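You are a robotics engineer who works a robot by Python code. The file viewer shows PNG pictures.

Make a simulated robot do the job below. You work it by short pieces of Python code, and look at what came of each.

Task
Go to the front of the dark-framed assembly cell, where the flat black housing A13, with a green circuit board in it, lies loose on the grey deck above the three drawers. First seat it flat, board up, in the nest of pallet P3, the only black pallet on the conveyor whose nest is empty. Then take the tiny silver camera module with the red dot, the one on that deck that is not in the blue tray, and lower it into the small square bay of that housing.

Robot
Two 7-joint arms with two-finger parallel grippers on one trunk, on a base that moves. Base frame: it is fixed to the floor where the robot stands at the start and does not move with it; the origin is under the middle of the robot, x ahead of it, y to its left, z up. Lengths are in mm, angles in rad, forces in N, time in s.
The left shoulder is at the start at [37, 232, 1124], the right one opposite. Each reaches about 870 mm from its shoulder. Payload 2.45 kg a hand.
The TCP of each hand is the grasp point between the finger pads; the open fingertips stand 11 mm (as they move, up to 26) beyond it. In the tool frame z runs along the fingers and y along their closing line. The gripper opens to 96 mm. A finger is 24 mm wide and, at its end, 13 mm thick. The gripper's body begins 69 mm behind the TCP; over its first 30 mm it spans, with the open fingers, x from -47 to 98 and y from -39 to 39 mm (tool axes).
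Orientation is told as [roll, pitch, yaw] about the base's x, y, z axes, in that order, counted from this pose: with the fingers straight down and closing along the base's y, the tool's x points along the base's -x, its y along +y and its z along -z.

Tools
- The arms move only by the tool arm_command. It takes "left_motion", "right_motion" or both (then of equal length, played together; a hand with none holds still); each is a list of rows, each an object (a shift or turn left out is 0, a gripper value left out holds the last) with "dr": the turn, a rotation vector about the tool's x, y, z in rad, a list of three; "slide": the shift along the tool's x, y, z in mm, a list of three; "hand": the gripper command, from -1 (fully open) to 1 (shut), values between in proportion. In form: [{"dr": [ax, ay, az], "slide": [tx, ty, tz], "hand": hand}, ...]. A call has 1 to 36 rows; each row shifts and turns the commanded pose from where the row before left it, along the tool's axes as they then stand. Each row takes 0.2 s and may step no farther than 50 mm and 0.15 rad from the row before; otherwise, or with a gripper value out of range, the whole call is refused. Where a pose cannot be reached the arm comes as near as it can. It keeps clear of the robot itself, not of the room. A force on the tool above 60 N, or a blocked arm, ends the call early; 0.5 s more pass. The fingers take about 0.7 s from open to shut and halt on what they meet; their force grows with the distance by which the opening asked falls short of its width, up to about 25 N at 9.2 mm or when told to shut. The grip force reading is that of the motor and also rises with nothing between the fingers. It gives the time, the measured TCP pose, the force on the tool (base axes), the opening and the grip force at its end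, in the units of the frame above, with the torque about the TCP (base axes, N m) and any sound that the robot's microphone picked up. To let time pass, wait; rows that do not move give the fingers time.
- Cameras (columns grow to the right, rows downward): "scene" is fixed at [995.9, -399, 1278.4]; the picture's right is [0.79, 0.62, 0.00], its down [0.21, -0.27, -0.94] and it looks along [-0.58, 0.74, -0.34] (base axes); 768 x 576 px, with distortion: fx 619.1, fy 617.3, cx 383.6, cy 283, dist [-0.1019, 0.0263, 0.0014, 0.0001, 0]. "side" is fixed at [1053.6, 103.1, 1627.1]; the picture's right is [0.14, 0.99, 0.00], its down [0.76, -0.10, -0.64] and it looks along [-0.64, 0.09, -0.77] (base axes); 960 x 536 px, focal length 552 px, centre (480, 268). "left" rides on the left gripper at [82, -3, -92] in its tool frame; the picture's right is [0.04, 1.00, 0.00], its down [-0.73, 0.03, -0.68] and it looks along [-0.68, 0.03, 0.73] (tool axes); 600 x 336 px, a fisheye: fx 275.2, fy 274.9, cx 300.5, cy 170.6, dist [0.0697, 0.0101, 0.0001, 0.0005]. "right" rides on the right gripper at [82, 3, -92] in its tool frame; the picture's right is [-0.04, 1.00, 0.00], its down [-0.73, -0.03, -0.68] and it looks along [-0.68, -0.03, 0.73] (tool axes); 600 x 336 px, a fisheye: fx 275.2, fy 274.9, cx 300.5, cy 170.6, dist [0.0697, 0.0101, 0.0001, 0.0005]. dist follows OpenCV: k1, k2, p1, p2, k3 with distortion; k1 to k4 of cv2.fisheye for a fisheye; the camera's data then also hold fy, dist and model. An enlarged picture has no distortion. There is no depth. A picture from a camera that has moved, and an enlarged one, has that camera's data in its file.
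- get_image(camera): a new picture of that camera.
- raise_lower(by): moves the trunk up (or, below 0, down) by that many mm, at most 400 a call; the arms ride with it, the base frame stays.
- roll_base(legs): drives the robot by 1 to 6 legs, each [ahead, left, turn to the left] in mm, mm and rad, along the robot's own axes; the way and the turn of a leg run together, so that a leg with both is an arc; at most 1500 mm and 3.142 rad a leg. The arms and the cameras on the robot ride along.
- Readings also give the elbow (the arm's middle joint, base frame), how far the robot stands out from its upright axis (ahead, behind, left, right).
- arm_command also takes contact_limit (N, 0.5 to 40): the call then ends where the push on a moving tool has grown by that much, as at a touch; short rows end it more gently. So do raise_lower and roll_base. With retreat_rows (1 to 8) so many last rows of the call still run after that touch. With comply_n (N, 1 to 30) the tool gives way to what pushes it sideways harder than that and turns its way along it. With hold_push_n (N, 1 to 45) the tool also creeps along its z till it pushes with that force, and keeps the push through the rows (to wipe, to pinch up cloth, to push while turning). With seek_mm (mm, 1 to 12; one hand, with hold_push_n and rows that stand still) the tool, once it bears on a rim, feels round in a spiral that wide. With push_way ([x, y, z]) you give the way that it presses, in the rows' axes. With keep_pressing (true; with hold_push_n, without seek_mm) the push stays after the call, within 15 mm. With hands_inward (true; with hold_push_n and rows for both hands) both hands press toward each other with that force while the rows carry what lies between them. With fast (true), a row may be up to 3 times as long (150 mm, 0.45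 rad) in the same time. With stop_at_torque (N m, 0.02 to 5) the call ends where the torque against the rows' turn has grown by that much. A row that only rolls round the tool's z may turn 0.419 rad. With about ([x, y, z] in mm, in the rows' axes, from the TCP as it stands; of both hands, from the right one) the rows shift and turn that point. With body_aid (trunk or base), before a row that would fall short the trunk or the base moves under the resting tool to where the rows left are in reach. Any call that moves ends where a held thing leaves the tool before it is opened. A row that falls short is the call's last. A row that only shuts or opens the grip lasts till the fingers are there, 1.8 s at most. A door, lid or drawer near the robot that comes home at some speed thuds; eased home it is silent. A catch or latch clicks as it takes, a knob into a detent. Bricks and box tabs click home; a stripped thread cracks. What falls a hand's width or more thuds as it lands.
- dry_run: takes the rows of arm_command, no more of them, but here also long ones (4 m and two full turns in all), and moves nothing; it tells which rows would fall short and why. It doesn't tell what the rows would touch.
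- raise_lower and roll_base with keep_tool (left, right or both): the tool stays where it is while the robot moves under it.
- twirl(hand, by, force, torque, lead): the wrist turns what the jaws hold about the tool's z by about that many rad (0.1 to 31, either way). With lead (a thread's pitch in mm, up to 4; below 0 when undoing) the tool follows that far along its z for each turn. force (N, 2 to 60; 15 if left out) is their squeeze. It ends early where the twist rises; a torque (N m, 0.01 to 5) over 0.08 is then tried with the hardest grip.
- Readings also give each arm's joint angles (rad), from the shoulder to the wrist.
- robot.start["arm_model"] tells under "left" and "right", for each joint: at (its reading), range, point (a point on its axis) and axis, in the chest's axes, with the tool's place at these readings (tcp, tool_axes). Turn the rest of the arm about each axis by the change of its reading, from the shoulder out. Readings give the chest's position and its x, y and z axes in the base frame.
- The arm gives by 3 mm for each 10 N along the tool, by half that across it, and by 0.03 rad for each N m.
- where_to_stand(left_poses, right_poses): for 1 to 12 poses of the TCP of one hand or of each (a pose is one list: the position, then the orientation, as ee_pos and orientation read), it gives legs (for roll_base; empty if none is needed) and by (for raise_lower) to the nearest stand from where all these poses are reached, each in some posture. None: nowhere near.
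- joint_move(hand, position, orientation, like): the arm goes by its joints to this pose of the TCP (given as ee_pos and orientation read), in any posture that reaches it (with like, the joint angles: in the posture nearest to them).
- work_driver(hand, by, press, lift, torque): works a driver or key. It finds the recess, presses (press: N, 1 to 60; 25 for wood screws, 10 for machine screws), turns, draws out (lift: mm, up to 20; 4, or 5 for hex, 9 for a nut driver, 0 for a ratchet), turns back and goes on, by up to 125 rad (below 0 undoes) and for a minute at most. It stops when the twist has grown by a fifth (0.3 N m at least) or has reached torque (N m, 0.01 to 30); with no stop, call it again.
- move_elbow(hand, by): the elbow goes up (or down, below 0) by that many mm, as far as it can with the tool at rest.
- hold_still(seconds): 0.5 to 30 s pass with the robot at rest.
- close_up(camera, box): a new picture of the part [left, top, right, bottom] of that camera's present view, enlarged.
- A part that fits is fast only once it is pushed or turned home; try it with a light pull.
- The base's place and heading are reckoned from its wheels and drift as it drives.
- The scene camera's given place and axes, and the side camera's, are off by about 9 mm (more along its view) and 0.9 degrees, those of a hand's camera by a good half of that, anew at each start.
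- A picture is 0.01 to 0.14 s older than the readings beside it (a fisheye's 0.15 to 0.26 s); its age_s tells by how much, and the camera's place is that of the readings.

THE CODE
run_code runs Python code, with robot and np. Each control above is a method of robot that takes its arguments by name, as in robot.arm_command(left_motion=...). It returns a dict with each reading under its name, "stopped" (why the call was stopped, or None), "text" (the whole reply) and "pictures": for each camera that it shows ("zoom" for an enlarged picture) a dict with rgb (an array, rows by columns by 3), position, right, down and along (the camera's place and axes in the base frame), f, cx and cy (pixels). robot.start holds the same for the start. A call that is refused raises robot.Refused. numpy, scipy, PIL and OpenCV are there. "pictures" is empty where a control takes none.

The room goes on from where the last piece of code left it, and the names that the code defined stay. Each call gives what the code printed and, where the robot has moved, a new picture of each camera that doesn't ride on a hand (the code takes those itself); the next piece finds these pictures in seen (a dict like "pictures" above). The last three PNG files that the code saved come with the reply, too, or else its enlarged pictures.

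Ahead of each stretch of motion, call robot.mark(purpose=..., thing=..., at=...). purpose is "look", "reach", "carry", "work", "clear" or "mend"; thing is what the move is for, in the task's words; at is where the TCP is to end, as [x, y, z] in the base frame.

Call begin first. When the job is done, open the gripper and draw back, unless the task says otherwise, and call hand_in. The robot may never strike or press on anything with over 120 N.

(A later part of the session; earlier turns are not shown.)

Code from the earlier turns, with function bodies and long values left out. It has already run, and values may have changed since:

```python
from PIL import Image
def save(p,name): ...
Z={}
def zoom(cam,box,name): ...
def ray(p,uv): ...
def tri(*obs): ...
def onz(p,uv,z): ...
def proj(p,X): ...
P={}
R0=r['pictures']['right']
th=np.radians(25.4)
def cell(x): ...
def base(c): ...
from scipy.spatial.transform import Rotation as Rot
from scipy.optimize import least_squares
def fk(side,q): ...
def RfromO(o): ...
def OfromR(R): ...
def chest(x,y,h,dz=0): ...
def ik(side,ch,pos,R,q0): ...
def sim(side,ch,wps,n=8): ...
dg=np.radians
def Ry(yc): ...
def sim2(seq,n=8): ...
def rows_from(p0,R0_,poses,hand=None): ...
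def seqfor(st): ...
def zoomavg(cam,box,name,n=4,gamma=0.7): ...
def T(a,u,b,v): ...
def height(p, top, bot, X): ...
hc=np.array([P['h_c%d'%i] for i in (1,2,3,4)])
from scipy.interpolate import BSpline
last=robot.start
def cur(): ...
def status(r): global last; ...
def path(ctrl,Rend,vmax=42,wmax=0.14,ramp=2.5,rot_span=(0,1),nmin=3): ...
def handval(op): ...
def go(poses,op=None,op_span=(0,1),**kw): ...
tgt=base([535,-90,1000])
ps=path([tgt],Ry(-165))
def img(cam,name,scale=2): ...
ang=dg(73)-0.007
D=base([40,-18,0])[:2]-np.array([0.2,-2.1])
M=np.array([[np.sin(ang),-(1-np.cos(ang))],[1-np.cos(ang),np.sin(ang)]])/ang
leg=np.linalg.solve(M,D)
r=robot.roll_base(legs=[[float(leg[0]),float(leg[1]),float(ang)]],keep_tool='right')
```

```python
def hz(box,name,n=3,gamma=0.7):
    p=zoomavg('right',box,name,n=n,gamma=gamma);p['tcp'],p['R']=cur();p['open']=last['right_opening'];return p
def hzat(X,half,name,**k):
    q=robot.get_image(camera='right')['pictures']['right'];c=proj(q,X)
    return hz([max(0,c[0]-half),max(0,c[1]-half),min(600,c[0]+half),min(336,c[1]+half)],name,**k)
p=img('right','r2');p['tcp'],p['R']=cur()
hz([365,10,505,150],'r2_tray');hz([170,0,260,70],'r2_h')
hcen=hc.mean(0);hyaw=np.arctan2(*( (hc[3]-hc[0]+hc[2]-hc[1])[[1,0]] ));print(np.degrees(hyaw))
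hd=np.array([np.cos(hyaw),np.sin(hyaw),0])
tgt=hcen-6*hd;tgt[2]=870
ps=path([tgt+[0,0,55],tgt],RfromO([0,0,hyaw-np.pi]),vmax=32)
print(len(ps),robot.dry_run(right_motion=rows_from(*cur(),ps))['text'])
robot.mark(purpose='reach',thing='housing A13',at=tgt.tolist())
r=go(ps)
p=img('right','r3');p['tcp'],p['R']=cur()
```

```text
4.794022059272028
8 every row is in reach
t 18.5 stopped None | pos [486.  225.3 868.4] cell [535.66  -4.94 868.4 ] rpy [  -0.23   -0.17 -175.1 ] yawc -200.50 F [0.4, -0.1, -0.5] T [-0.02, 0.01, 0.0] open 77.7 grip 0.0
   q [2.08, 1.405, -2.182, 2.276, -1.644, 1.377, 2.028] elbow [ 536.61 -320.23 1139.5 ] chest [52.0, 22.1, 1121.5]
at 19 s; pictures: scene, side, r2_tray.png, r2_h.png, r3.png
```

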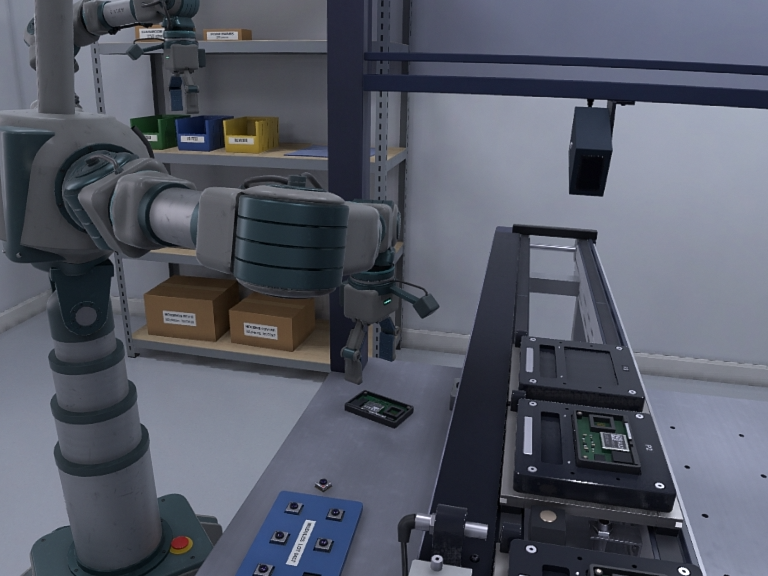

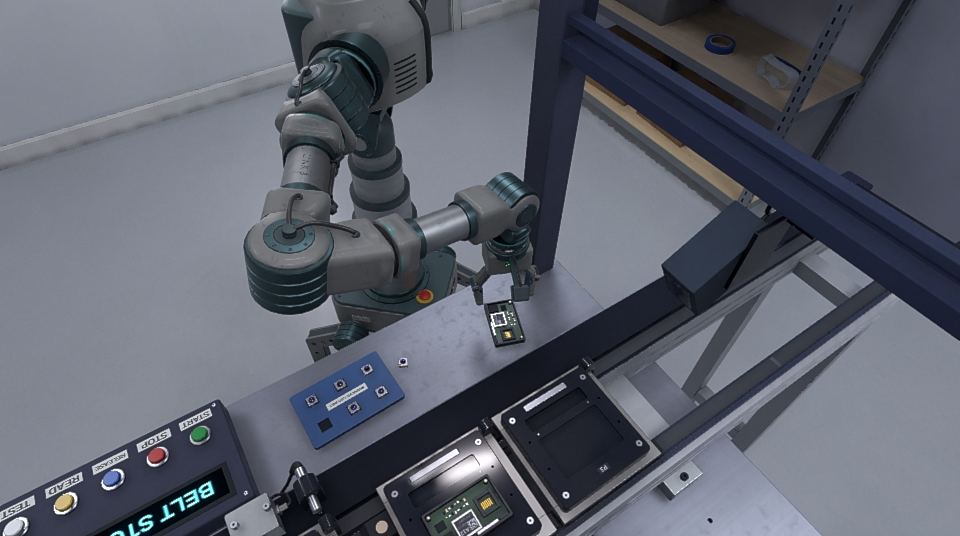

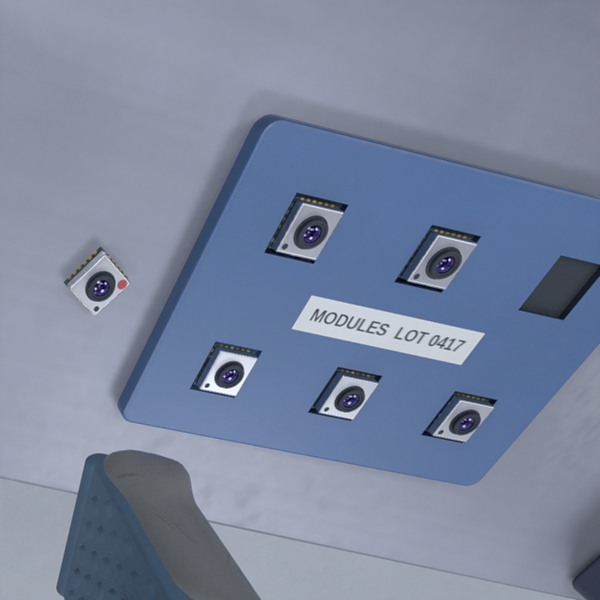

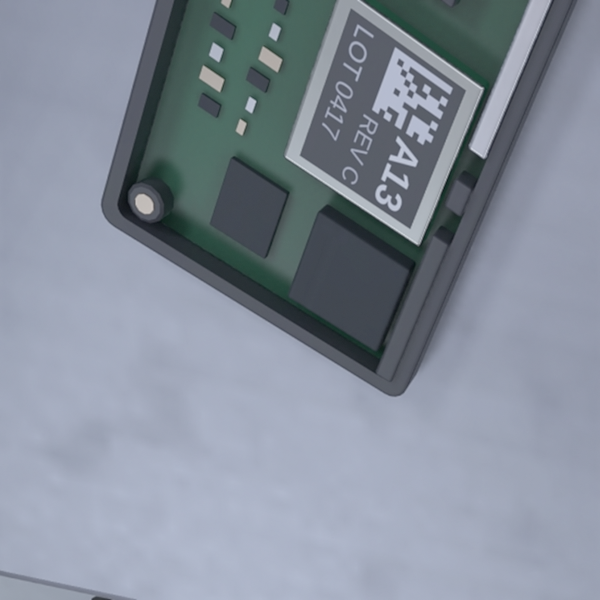

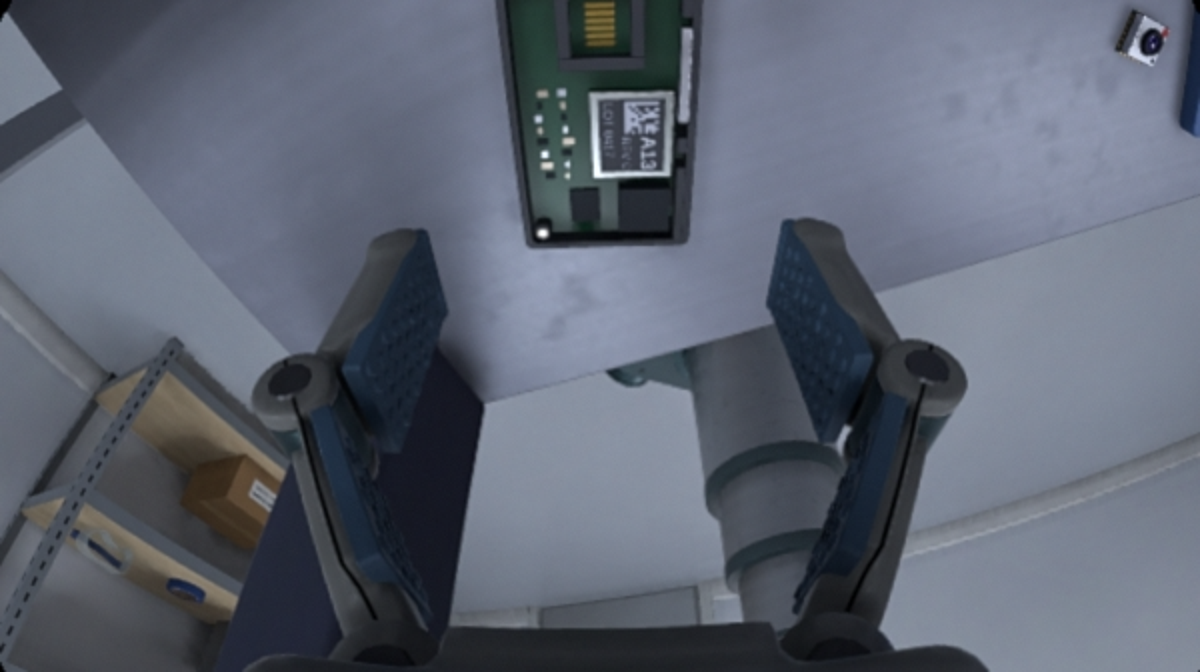

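```python
hz([535,0,600,60],'r3_m')
hz([235,0,365,130],'r3_h')
zoomavg('scene',[330,335,425,432],'c_g1')
zoomavg('side',[462,265,545,350],'s_g1');
```

```text
at 19 s; pictures: r3_h.png, c_g1.png, s_g1.png
```

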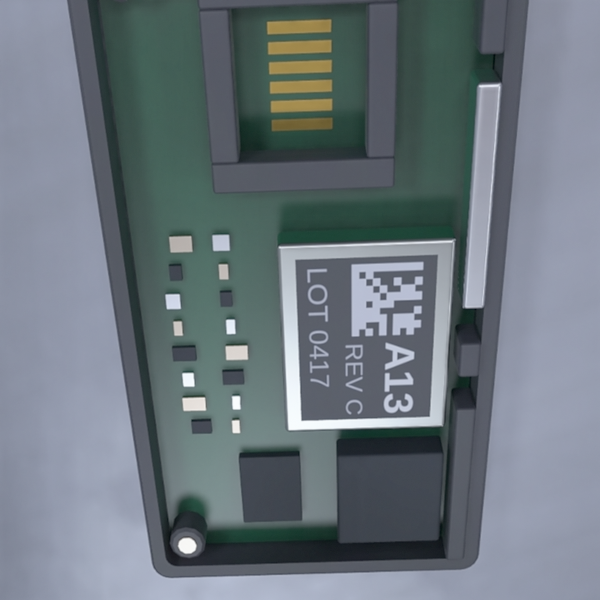

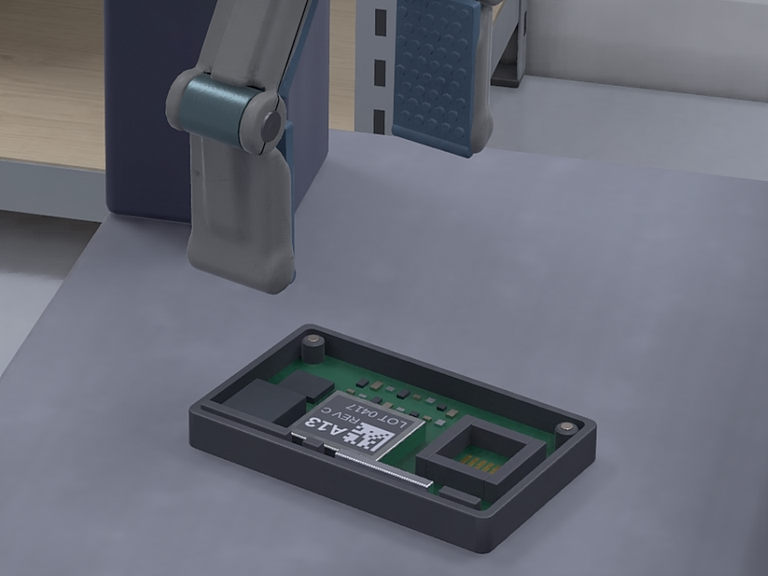

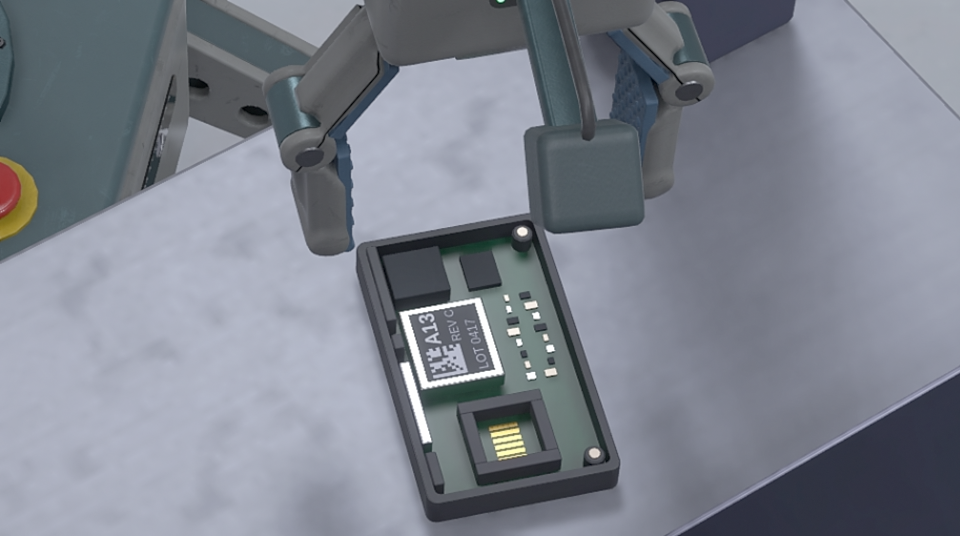

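```python
hz([120,105,250,235],'r3_fl',gamma=0.55);hz([365,100,495,230],'r3_fr',gamma=0.55);hz([535,0,600,60],'r3_m');
```

```text
at 19 s; pictures: r3_fl.png, r3_fr.png, r3_m.png
```

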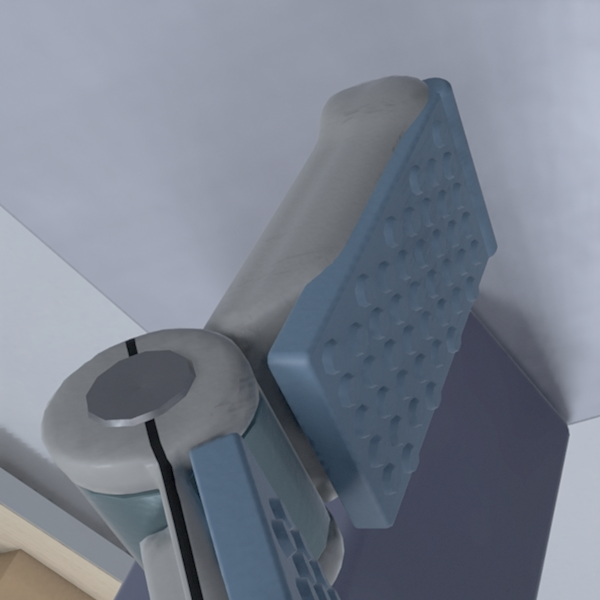

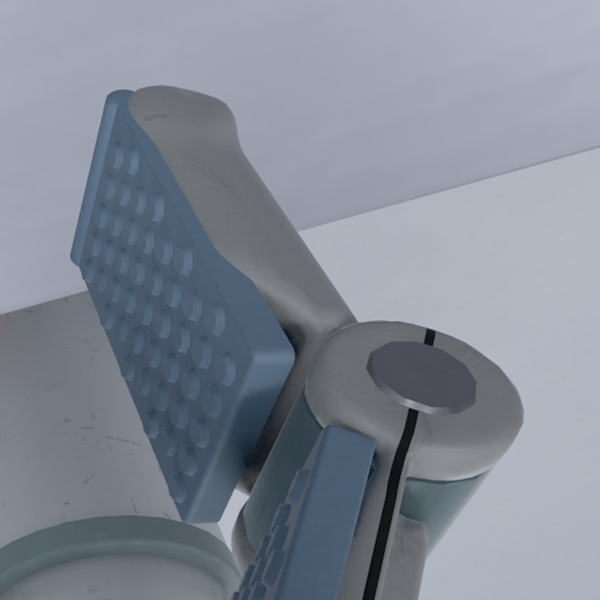

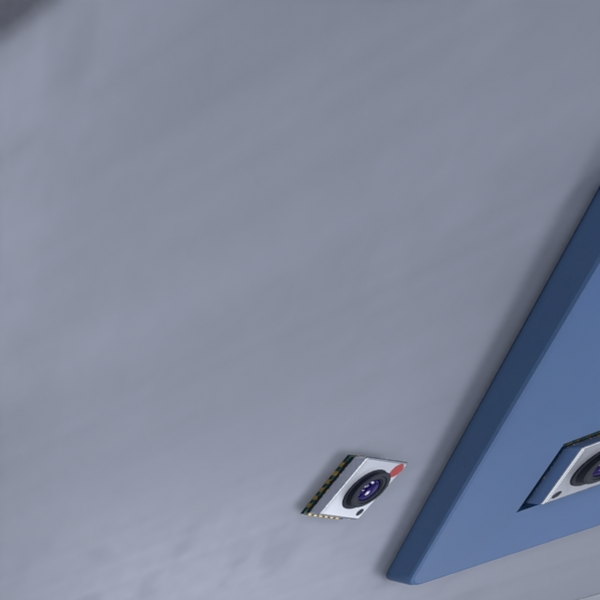

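```python
p0,R0_=cur()
def tool(X,p=None): 
    a,R=cur() if p is None else (p['tcp'],p['R']);return R.T@(np.array(X)-a)
def tray_(p,uv):
    o,d=ray(p,uv);return p['R'].T@(o-p['tcp']),p['R'].T@d
def onplane(od,ax,val): o,d=od;return o+d*(val-o[ax])/d[ax]
print('cam in tool',tray_(Z['r3_fl'],(0,0))[0],tray_(Z['r2_h'],(0,0))[0])
for uv in [(448,80),(497,251),(310,358),(392,527)]: print('L',onplane(tray_(Z['r3_fl'],uv),1,-38.85))
for uv in [(109,91),(70,261),(254,355),(184,522)]: print('R',onplane(tray_(Z['r3_fr'],uv),1,38.85))
print('kn',onplane(tray_(Z['r3_fl'],(141,385)),0,14),onplane(tray_(Z['r3_fr'],(422,373)),0,14))
kn=tri((Z['c_g1'],(273,126)),(Z['s_g1'],(310,157)));print('knuckle',kn,tool(kn[0]))
kn2=onz(Z['s_g1'],(689,90),kn[0][2]);print(kn2,tool(kn2))
tp=tri((Z['c_g1'],(296,281)),(Z['s_g1'],(354,248)));print('tip',tp,tool(tp[0]))
for n,a,b in [('boss1',(144,205),(187,545)),('sh1',(286,157),(287,430)),('sh2',(419,244),(444,426)),('sh3',(484,87),(455,239))]:
    print(n,tri((Z['r2_h'],a),(Z['r3_h'],b)))
print('red',tri((Z['r2_tray'],(121,284.5)),(Z['r3_m'],(396,470))),'blk',tri((Z['r2_tray'],(96,308)),(Z['r3_m'],(360.5,512))))
print(P['h_boss1'],P['m_red'],P['m_blk'])
for z in (794,797,800):
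    q=np.array([onz(Z['r3_h'],uv,z) for uv in [(69,0),(152,560),(479,555),(526,0),(300,573),(187,545)]]);print(z,np.array([tool(a) for a in q]))
```

```text
cam in tool [ 82.55   2.82 -92.86] [ 80.95   1.67 -91.59]
L [ 21.6  -38.85  12.45]
L [ -3.04 -38.85  11.75]
L [ 22.85 -38.85 -32.78]
L [  0.23 -38.85 -33.16]
R [25.03 38.85  5.57]
R [ 0.62 38.85  6.29]
R [ 26.45  38.85 -37.04]
R [  4.69  38.85 -36.73]
kn [ 14.   -59.7  -26.73] [ 14.    61.02 -27.61]
knuckle (array([497.66, 175.35, 900.15]), [np.float64(3.2167771290169207), np.float64(3.2167771290169567)]) [  7.25  50.64 -31.97]
[485.16 278.35 900.15] [  3.6  -53.06 -31.54]
tip (array([493.79, 187.69, 852.66]), [np.float64(2.9417649558273418), np.float64(2.941764955827483)]) [ 4.6  38.2  15.57]
boss1 (array([473.37, 246.28, 809.71]), [np.float64(2.791274076614199), np.float64(2.791274076614224)])
sh1 (array([496.73, 230.07, 816.01]), [np.float64(2.267457511613658), np.float64(2.2674575116136815)])
sh2 (array([499.48, 207.66, 818.38]), [np.float64(1.981696901873692), np.float64(1.981696901873682)])
sh3 (array([526.04, 209.8 , 823.75]), [np.float64(1.4339910194719718), np.float64(1.4339910194721415)])
red (array([572.34,  44.97, 806.89]), [np.float64(0.4775692384079151), np.float64(0.4775692384076778)]) blk (array([561.98,  45.63, 807.47]), [np.float64(0.36570352742134227), np.float64(0.365703527421294)])
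[452.65 243.87 796.35] [561.22  34.06 799.96] [550.25  34.36 799.99]
794 [[ 61.58 -27.47  74.33]
 [-21.47 -28.06  74.58]
 [-22.7   30.49  74.35]
 [ 59.26  30.68  74.1 ]
 [-25.24  -1.63  74.48]
 [-18.62 -21.43  74.54]]
797 [[ 61.96 -26.93  71.32]
 [-19.6  -27.51  71.57]
 [-20.81  29.99  71.34]
 [ 59.68  30.18  71.1 ]
 [-23.3   -1.55  71.48]
 [-16.81 -21.    71.54]]
800 [[ 62.34 -26.38  68.32]
 [-17.73 -26.95  68.56]
 [-18.92  29.49  68.34]
 [ 60.1   29.68  68.1 ]
 [-21.36  -1.47  68.47]
 [-14.99 -20.56  68.53]]
at 19 s; pictures: none, as the robot has not moved
```

```python
def nxy(p,uv):
    o,d=ray(p,uv);A=np.array([p['right'],p['down'],p['along']]).T;c=np.linalg.solve(A,d);return c[:2]/c[2]
def camR(p):
    A=np.array([p['right'],p['down'],p['along']]).T;u,_,vt=np.linalg.svd(A);return u@vt
Rn=Rot.from_matrix([Z[k]['R'].T@camR(Z[k]) for k in ('r2','r3')]+[RfromO(robot.start['right_orientation']).T@camR(R0)]).mean().as_matrix();tn=np.array([82,3,-92.])
print(Rn.T)
def unit(xy): v=np.r_[xy,1];return v/np.linalg.norm(v)
obsF=[]
for nm,s,uvs in (('r3_fl',-1,[(449,79),(498,252),(309,358),(393,528),(141,385)]),('r3_fr',1,[(108,90),(69,262),(254,355),(183,523),(422,373)])):
    for i,uv in enumerate(uvs): obsF.append((s,i,unit(nxy(Z[nm],uv))))
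def fpt(g,s,i,h=38.85):
    w,zt,zr,xk,yk,zk,dy,w2=g
    return np.array([[w,s*h,zt],[-w,s*h,zt],[w2,s*(h+dy),zr],[-w2,s*(h+dy),zr],[xk,s*yk,zk]][i])
def res(x):
    Rc=Rn@Rot.from_rotvec(x[3:6]).as_matrix();t=tn+x[:3];out=[]
    for s,i,d in obsF:
        c=Rc.T@(fpt(x[6:],s,i)-t);out+=list((c/np.linalg.norm(c)-d)*1200/1.5)
    return np.r_[out,x[:3]/6,x[3:6]/0.01,(x[12]-0.5)/0.5]
s=least_squares(res,np.r_[np.zeros(6),11.5,16,-28,14,54,-25,0.5,11.5]);print(s.x[:3],np.degrees(s.x[3:6]),s.x[6:],np.abs(s.fun).max())
print(np.sqrt(np.diag(np.linalg.inv(s.jac.T@s.jac))))
Rc=Rn@Rot.from_rotvec(s.x[3:6]).as_matrix();tc=tn+s.x[:3]
def tr(p,uv): return tc,Rc@unit(nxy(p,uv))
for z in (66,69,72,75):
    print(z,np.array([onplane(tr(Z['r3_h'],uv),2,z) for uv in [(69,0),(152,560),(479,555),(526,0),(300,573),(187,545)]])[:,:2].ravel())
print('tip at 96',onplane(tr(Z['r0z'],(335,252)),1,48),onplane(tr(Z['r0z'],(313,325)),1,48),onplane(tr(Z['r0z'],(496,387)),0,s.x[9]))
```

```text
[[-0.04  1.    0.  ]
 [-0.73 -0.03 -0.68]
 [-0.68 -0.03  0.73]]
[-10.21  -2.15   0.  ] [ 0.14  0.51 -0.25] [ 12.44  10.27 -31.82  13.06  51.69 -35.73   1.44  11.65] 1.8722668086793521
[0.67 0.4  6.   0.01 0.   0.   0.11 6.02 6.01 8.02 7.06 9.75 0.18 0.14]
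66 [ 51.74 -27.4  -26.59 -27.21 -27.43  28.08  50.    27.61 -30.    -2.25 -23.87 -20.99]
69 [ 51.36 -27.94 -28.45 -27.74 -29.32  28.6   49.59  28.12 -31.93  -2.3  -25.69 -21.4 ]
72 [ 50.98 -28.47 -30.32 -28.27 -31.2   29.12  49.17  28.63 -33.86  -2.36 -27.51 -21.81]
75 [ 50.6  -29.01 -32.19 -28.8  -33.09  29.63  48.76  29.13 -35.79  -2.42 -29.32 -22.23]
tip at 96 [12.23 48.    2.53] [-11.68  48.     2.06] [ 13.06  60.24 -43.08]
at 19 s; pictures: none, as the robot has not moved
```

```python
tc=tc+np.array([0,0,8.7])
p0,R0_=cur();tgt=p0+R0_@np.array([6,0.3,57.5])
robot.mark(purpose='reach',thing='housing A13',at=tgt.tolist())
r=go(path([tgt+[0,0,25],tgt],R0_,vmax=16),op=66)
hz([170,0,430,200],'r4_h',gamma=0.6)
zoomavg('scene',[335,365,425,432],'c_g2',gamma=0.6)
zoomavg('side',[462,275,545,355],'s_g2',gamma=0.6);
```

```text
t 20.4 stopped None | pos [493.5 225.8 812. ] cell [542.65  -7.71 812.  ] rpy [   0.17   -0.06 -175.1 ] yawc -200.50 F [0.0, -0.7, 0.3] T [0.0, 0.0, 0.03] open 66.4 grip 0.0
   q [1.943, 1.368, -2.229, 2.217, -1.759, 1.237, 2.033] elbow [ 541.04 -306.94 1131.8 ] chest [52.0, 22.1, 1121.5]
at 20 s; pictures: scene, side, r4_h.png, c_g2.png, s_g2.png
```

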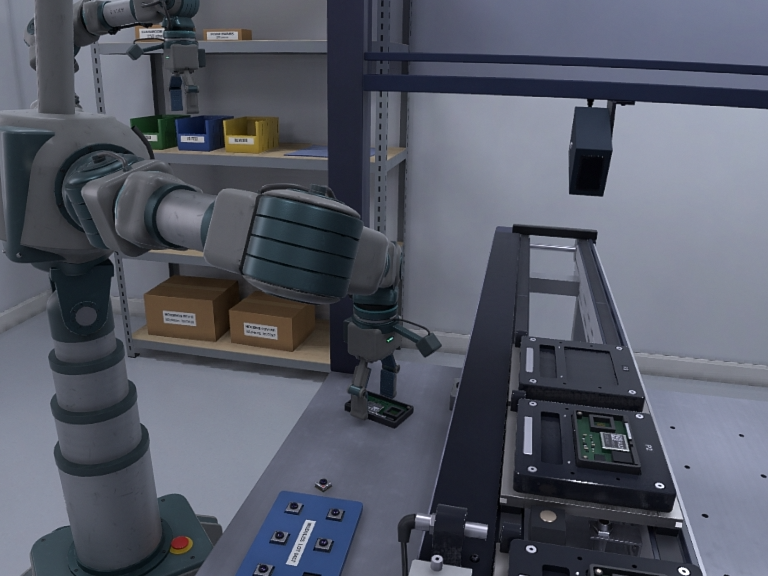

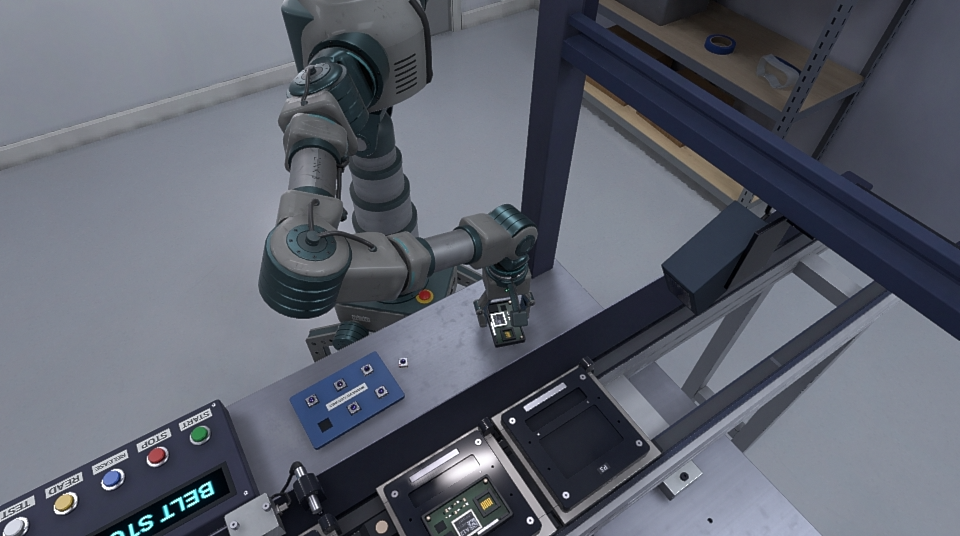

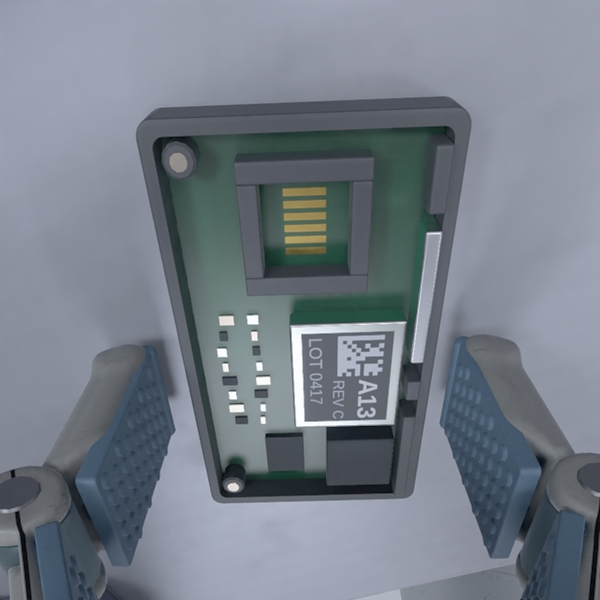

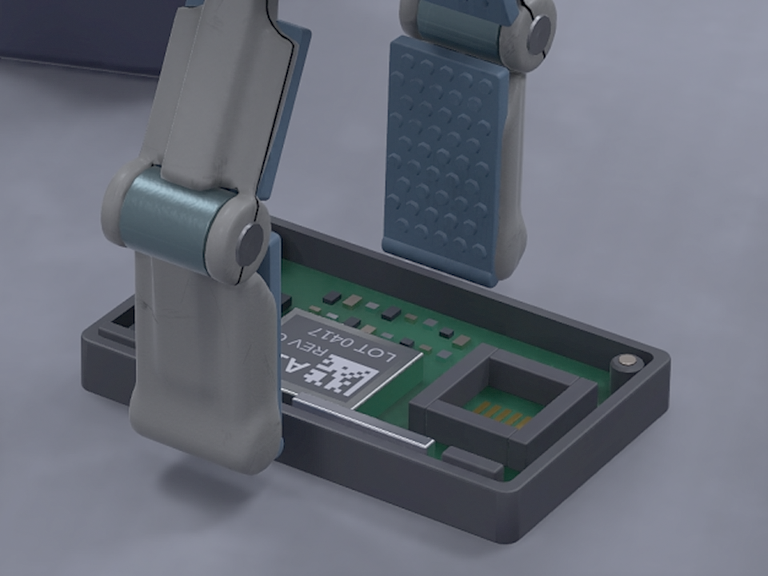

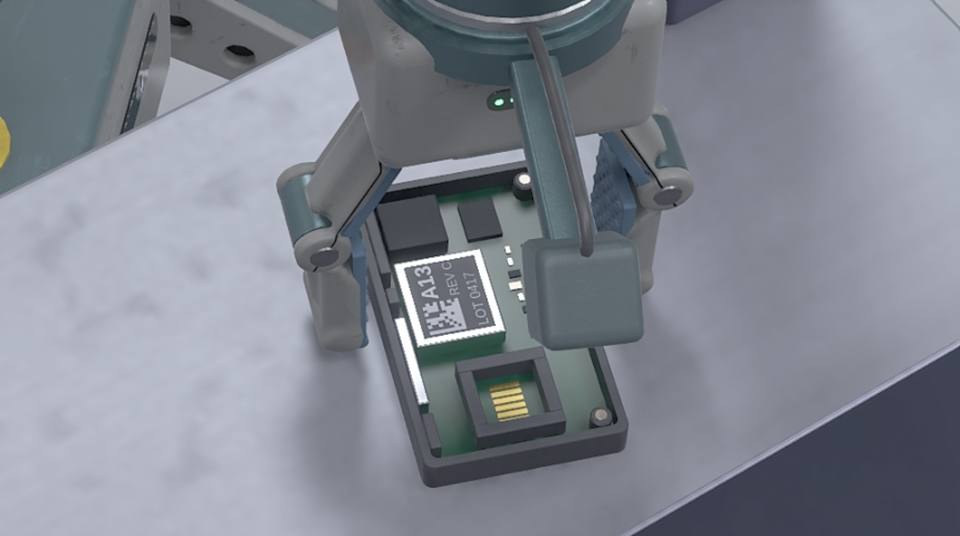

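```python
tp=tri((Z['c_g2'],(283,455)),(Z['s_g2'],(367,345)));print('near tip',tp)
print('rim near',T('s_g2',(426,468),'c_g2',(508,494)))
# far tip on the far finger's plane
ny=np.array([-hd[1],hd[0],0]);o,d=ray(Z['c_g2'],(492,288));X=o+d*((tp[0]+66.4*ny-o)@ny)/(d@ny)
o,d=ray(Z['c_g2'],(283,455));X2=o+d*((tp[0]-o)@ny)/(d@ny);print(X,X2)
print('tips',onplane(tr(Z['r4_h'],(152,345)),1,-33.2),onplane(tr(Z['r4_h'],(175,431)),1,-33.2),onplane(tr(Z['r4_h'],(457,337)),1,33.2),onplane(tr(Z['r4_h'],(440,424)),1,33.2))
for z in (18,20,22,24):
    print(z,np.array([onplane(tr(Z['r4_h'],uv),2,z) for uv in [(136,140),(211,493),(413,490),(471,125),(300,116),(312,500),(178,161),(233,486)]])[:,:2].ravel())
```

```text
near tip (array([500.11, 192.48, 793.85]), [np.float64(2.2270146554974986), np.float64(2.2270146554976264)])
rim near [541.92 201.62 797.49]
[496.27 258.79 792.52] [502.25 192.65 793.02]
tips [ 13.54 -33.2   20.38] [-11.53 -33.2   21.69] [12.98 33.2  20.97] [-11.53  33.2   21.69]
18 [ 52.69 -26.69 -30.24 -26.39 -30.96  28.06  53.06  28.18  55.18   0.45 -33.91   0.83  49.4  -20.35 -27.8  -20.14]
20 [ 52.31 -27.24 -32.26 -26.93 -32.99  28.59  52.69  28.72  54.86   0.44 -35.99   0.83  48.96 -20.77 -29.76 -20.56]
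22 [ 51.94 -27.78 -34.27 -27.47 -35.01  29.13  52.33  29.26  54.53   0.43 -38.08   0.83  48.52 -21.19 -31.73 -20.97]
24 [ 51.56 -28.32 -36.29 -28.   -37.04  29.67  51.96  29.8   54.2    0.42 -40.17   0.83  48.08 -21.61 -33.7  -21.39]
at 20 s; pictures: none, as the robot has not moved
```

```python
robot.mark(purpose='reach',thing='housing A13',at=cur()[0].tolist())
r=robot.arm_command(right_motion=[{'slide':[0,0.7,-0.5],'hand':handval(57)},{'hand':handval(46)},{}]);status(r)
hz([170,0,430,200],'r5_h',gamma=0.6)
zoomavg('scene',[340,385,416,432],'c_g3',gamma=0.55);
```

```text
t 21.6 stopped None | pos [491.3 226.3 812.4] cell [540.88  -6.31 812.4 ] rpy [   0.17   -0.17 -175.1 ] yawc -200.50 F [-0.1, 0.0, -0.5] T [0.02, -0.04, 0.01] open 56.1 grip 22.7
   q [1.943, 1.37, -2.227, 2.22, -1.758, 1.241, 2.035] elbow [ 541.04 -306.94 1131.8 ] chest [52.0, 22.0, 1121.5]
at 22 s; pictures: scene, side, r5_h.png, c_g3.png
```

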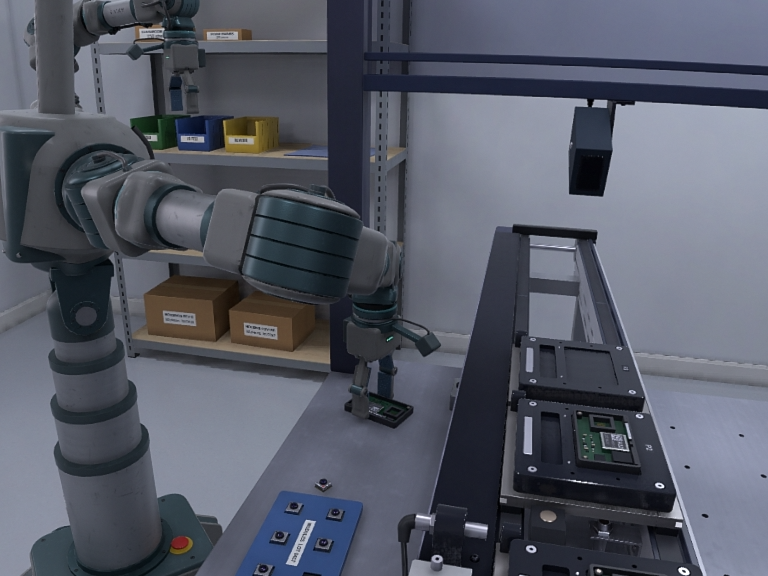

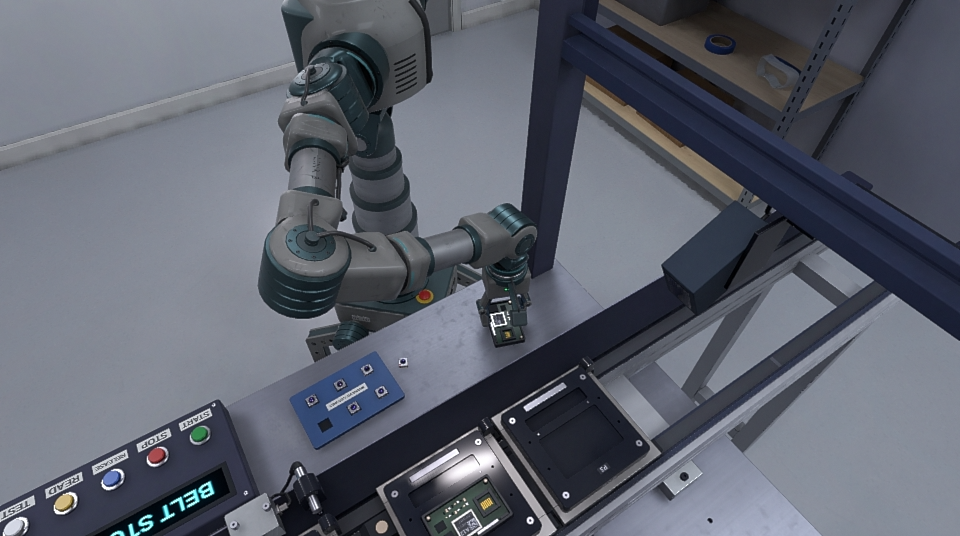

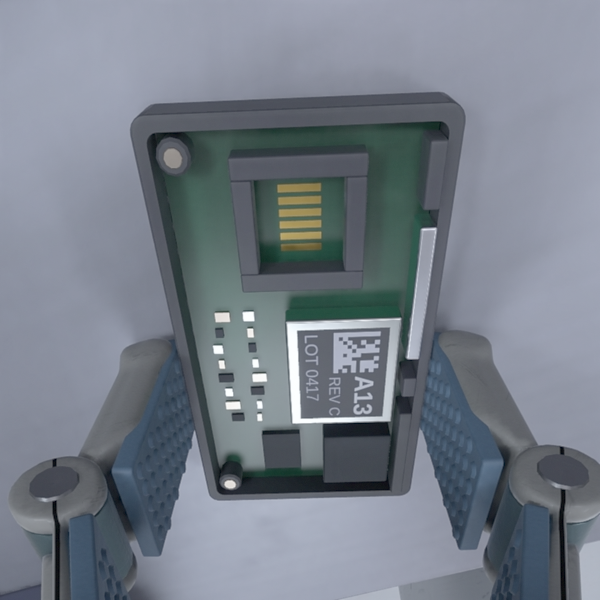

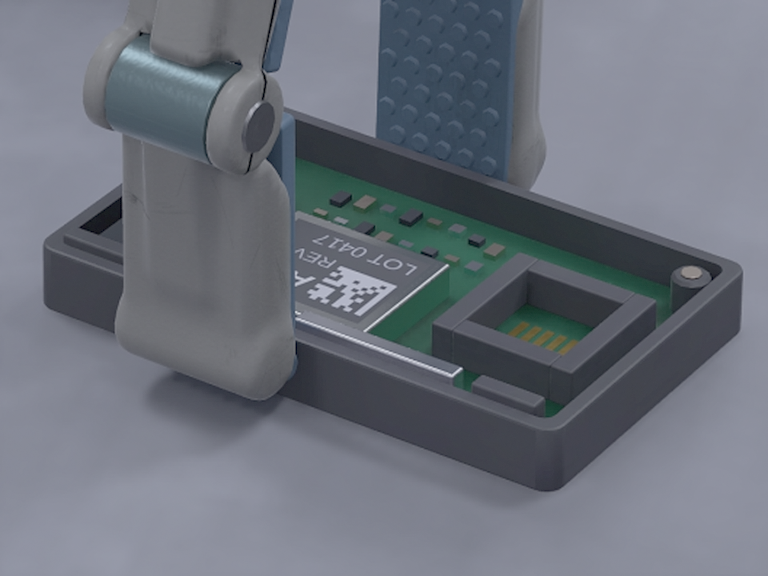

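```python
def dseg(p,a,b):
    a=np.array(a);b=np.array(b);t=np.clip((p-a)@(b-a)/((b-a)@(b-a)),0,1);return np.linalg.norm(p-a-t*(b-a))
def dbox(c,lo,hi): return np.linalg.norm(np.maximum(0,np.maximum(np.array(lo)-c,c-np.array(hi))))
def clearance(poses,held=()):
    sph=[((92,0,-97),19),((88,0,-120),4),((0,0,-206),55),((0,0,-140),38),((0,52,-25),15),((0,-52,-25),15),((0,25,18),16),((0,-25,18),16)]+list(held)
    out={}
    for p,R in poses:
        for x,rad in sph:
            c=cell(p+R@np.array(x,float))
            dr=np.hypot(max(0,787-c[0],c[0]-838),min(dseg(c[1:],(8,1182),(41,1115)),dseg(c[1:],(8,1182),(98,1227)),dseg(c[1:],(41,1115),(130,1160))))
            for k,d in (('reader',dr),('guard',dbox(c,(668,-2000,700),(900,700,920))),('pallets',dbox(c,(730,-2000,700),(885,5,944))),('post',dbox(c,(435,97,0),(490,150,2000)))):
                out[k]=min(out.get(k,1e9),round(float(d-rad)))
    return out
Hs=[((x,y,30),0) for x in (-36,55) for y in (-28,28)]
tgt=base([831,-101,984])
ps=path([base([535,-15,985]),base([715,-110,1003]),tgt],Ry(-90),vmax=38,rot_span=(0.1,0.95))
print(len(ps),clearance(ps,Hs),robot.dry_run(right_motion=rows_from(*cur(),ps))['text'])
for p,R in ps: print(cell(p),np.degrees(OfromR(R)[2]-th).round(),clearance([(p,R)],Hs))
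```

```text
20 {'reader': 39, 'guard': 22, 'pallets': 6, 'post': 60} every row is in reach
[540.72  -6.57 817.44] -200.0 {'reader': 211, 'guard': 22, 'pallets': 84, 'post': 60}
[540.52  -7.49 832.54] -200.0 {'reader': 207, 'guard': 23, 'pallets': 84, 'post': 61}
[541.12  -9.52 857.67] -199.0 {'reader': 200, 'guard': 33, 'pallets': 83, 'post': 63}
[543.19 -12.3  882.65] -194.0 {'reader': 195, 'guard': 50, 'pallets': 85, 'post': 67}
[547.17 -16.05 907.26] -187.0 {'reader': 178, 'guard': 63, 'pallets': 90, 'post': 72}
[553.72 -21.08 931.07] -179.0 {'reader': 158, 'guard': 59, 'pallets': 100, 'post': 76}
[563.67 -27.77 953.22] -172.0 {'reader': 138, 'guard': 46, 'pallets': 108, 'post': 84}
[577.83 -36.44 972.12] -164.0 {'reader': 120, 'guard': 37, 'pallets': 92, 'post': 96}
[596.19 -46.93 985.71] -157.0 {'reader': 103, 'guard': 37, 'pallets': 73, 'post': 114}
[617.36 -58.44 992.91] -149.0 {'reader': 88, 'guard': 43, 'pallets': 54, 'post': 135}
[639.73 -69.82 995.27] -141.0 {'reader': 76, 'guard': 43, 'pallets': 37, 'post': 157}
[662.95 -79.58 996.51] -134.0 {'reader': 65, 'guard': 43, 'pallets': 24, 'post': 180}
[686.86 -87.59 996.89] -126.0 {'reader': 55, 'guard': 43, 'pallets': 23, 'post': 203}
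[711.29 -93.81 996.43] -119.0 {'reader': 47, 'guard': 42, 'pallets': 18, 'post': 227}
[736.07 -98.3  995.16] -111.0 {'reader': 42, 'guard': 41, 'pallets': 17, 'post': 250}
[ 761.05 -101.11  993.14] -104.0 {'reader': 39, 'guard': 39, 'pallets': 15, 'post': 273}
[ 786.1  -102.35  990.42] -96.0 {'reader': 40, 'guard': 36, 'pallets': 12, 'post': 297}
[ 811.09 -102.14  987.08] -92.0 {'reader': 41, 'guard': 33, 'pallets': 9, 'post': 319}
[ 826.03 -101.36  984.8 ] -90.0 {'reader': 41, 'guard': 31, 'pallets': 7, 'post': 331}
[ 831. -101.  984.] -90.0 {'reader': 41, 'guard': 30, 'pallets': 6, 'post': 335}
at 22 s; pictures: scene, side
```

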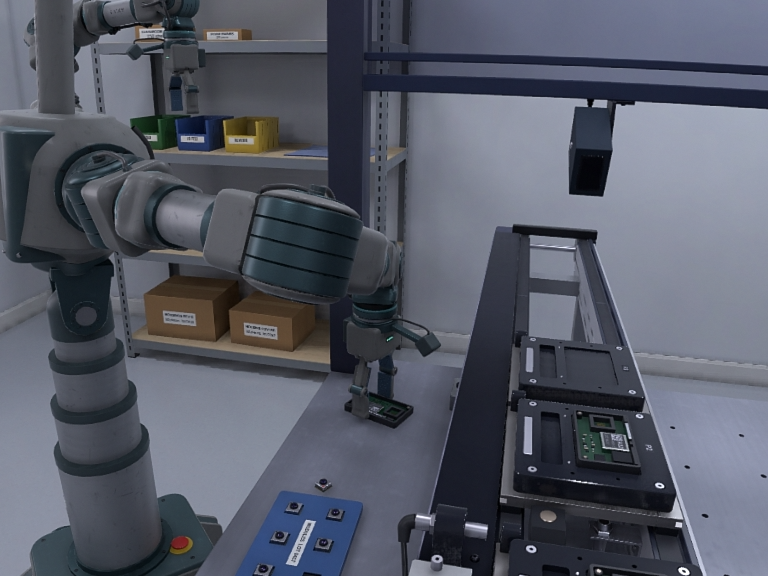

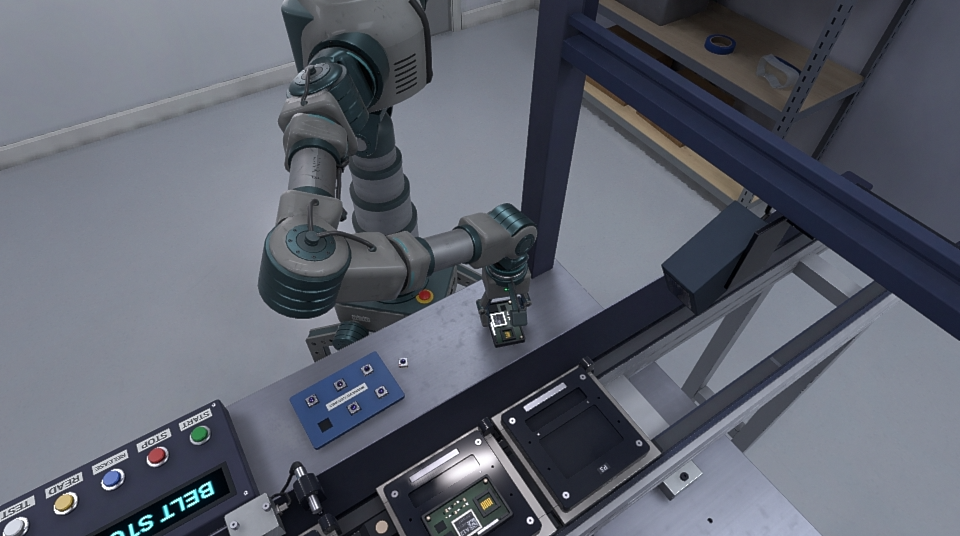

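```python
tgt=base([831,-101,985])
ps=path([base([535,-15,990]),base([725,-110,1010]),tgt],Ry(-90),vmax=38,rot_span=(0.1,0.95))
robot.mark(purpose='carry',thing='housing A13',at=tgt.tolist())
r=go(ps)
hz([150,0,450,230],'r6_h',gamma=0.5)
zoomavg('scene',[510,300,655,410],'c_n1',gamma=0.5)
zoomavg('side',[490,350,670,520],'s_n1',gamma=0.5);
```

```text
t 23.4 stopped stopped in row 8 (right hand): the held thing left the tool; the commanded pose is now the measured one | pos [521.1 215.1 957.2] cell [562.99 -29.21 957.2 ] rpy [  -0.46    0.   -145.99] yawc -171.39 F [0.0, -0.1, -0.3] T [0.0, 0.03, 0.0] open 46.4 grip 0.0
   q [2.162, 1.503, -1.951, 2.22, -1.47, 1.644, 1.377] elbow [ 517.04 -343.26 1138.  ] chest [52.0, 21.8, 1121.5]
at 23 s; pictures: scene, side, r6_h.png, c_n1.png, s_n1.png
```

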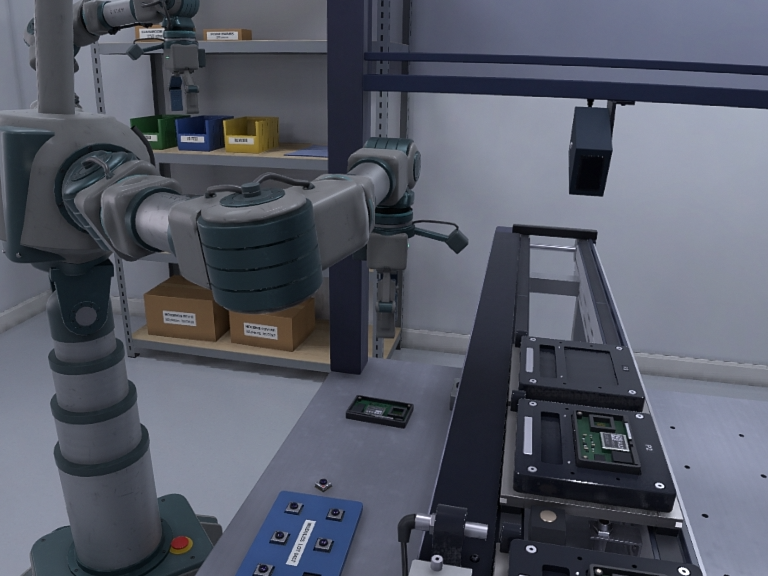

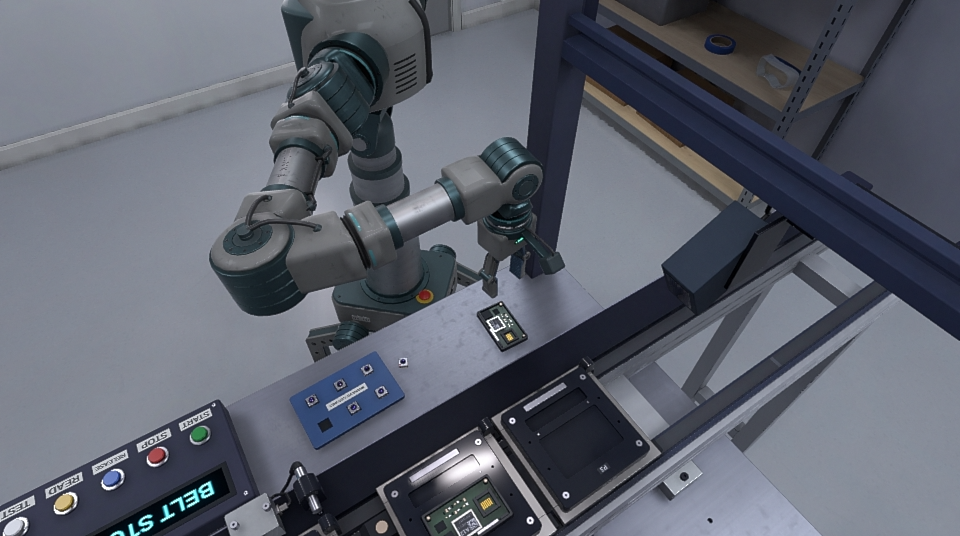

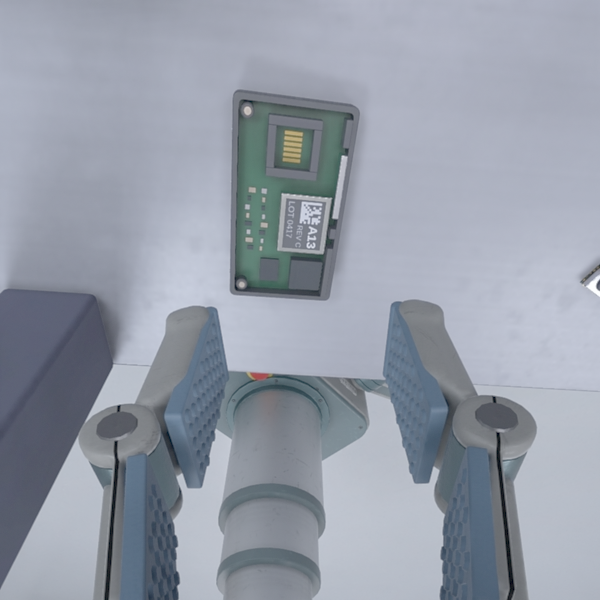

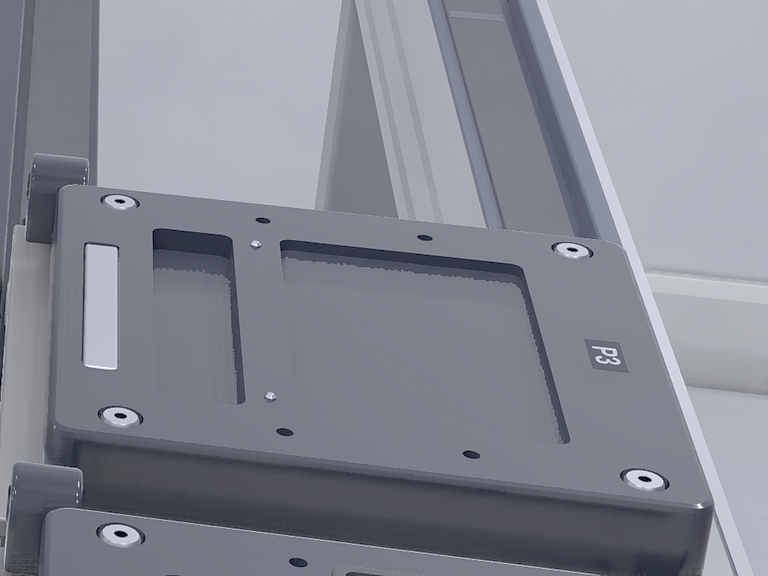

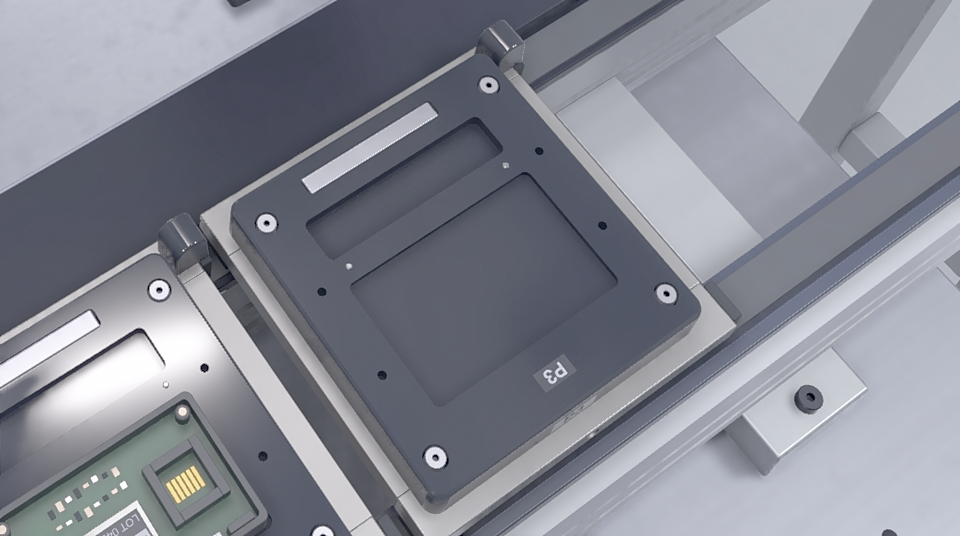

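```python
print(r['text'])
for nm,op,kl,kr,pl,pr in [('r4_h',66.4,(12,492),None,(131,564),(492,558)),('r5_h',56.1,(54,481),(561,469),(160,556),(461,549)),('r6_h',46.4,(117,423),(496,414),(201,487),(415,483))]:
    print(nm,op,onplane(tr(Z[nm],kl),0,13.06),None if kr is None else onplane(tr(Z[nm],kr),0,13.06),onplane(tr(Z[nm],pl),0,-11.65),onplane(tr(Z[nm],pr),0,-11.65))
for uv,x in [((216,308),12.44),((228,372),-12.44),((391,303),12.44),((383,367),-12.44)]: print(onplane(tr(Z['r6_h'],uv),0,x))
zoomavg('scene',[340,380,420,435],'c_h2',gamma=0.55)
zoomavg('side',[466,295,540,357],'s_h2',gamma=0.55)
hz([245,0,365,120],'r6_hh',gamma=0.6);
```

```text
clock: 23.4
left_ee_pos: [-114.4, 350.7, 1201.1]
left_orientation: [0.0, 0.002, 1.257]
left_contact_force: [0.5, 0.2, -0.2]
left_ft_torque: [0.03, 0.02, 0.01]
left_opening: 96.0
left_grip_force: 0.1
left_joint angles: [0.031, 2.224, 0.78, 2.119, -0.653, 1.696, -2.239]
left_elbow: [-402.6, 223.1, 1345.7]
right_ee_pos: [521.1, 215.1, 957.2]
right_orientation: [-0.008, 0.0, -2.548]
right_contact_force: [0.0, -0.1, -0.3]
right_ft_torque: [0.0, 0.03, 0.0]
right_opening: 46.4
right_grip_force: 0.0
right_joint angles: [2.162, 1.503, -1.951, 2.22, -1.47, 1.644, 1.377]
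right_elbow: [614.3, -88.3, 1138.0]
right joints allow a turn about the tool's z of: [1.571, -4.363]
trunk travel left (down, up): [-290.0, 276.0]
robot x, y, heading: [45.4, 1.4, 1.254]
stands out: [439.0, 315.0, 571.0, 643.0]
chest position: [52.0, 21.8, 1121.5]
chest axes: [[0.3069, 0.9478, -0.0866], [-0.9513, 0.3082, 0.0008], [0.0274, 0.0822, 0.9962]]
heard: thud
stopped in row 8 (right hand): the held thing left the tool; the commanded pose is now the measured one
r4_h 66.4 [ 13.06 -46.62 -23.7 ] None [-11.65 -34.79 -19.43] [-11.65  35.12 -19.86]
r5_h 56.1 [ 13.06 -40.69 -21.41] [ 13.06  40.35 -21.53] [-11.65 -29.44 -17.63] [-11.65  29.71 -17.53]
r6_h 46.4 [ 13.06 -36.28 -19.88] [ 13.06  36.21 -20.  ] [-11.65 -25.1  -16.1 ] [-11.65  25.05 -16.32]
[ 12.44 -23.29  24.84]
[-12.44 -24.16  29.76]
[12.44 23.1  24.74]
[-12.44  24.02  30.18]
at 23 s; pictures: c_h2.png, s_h2.png, r6_hh.png
```

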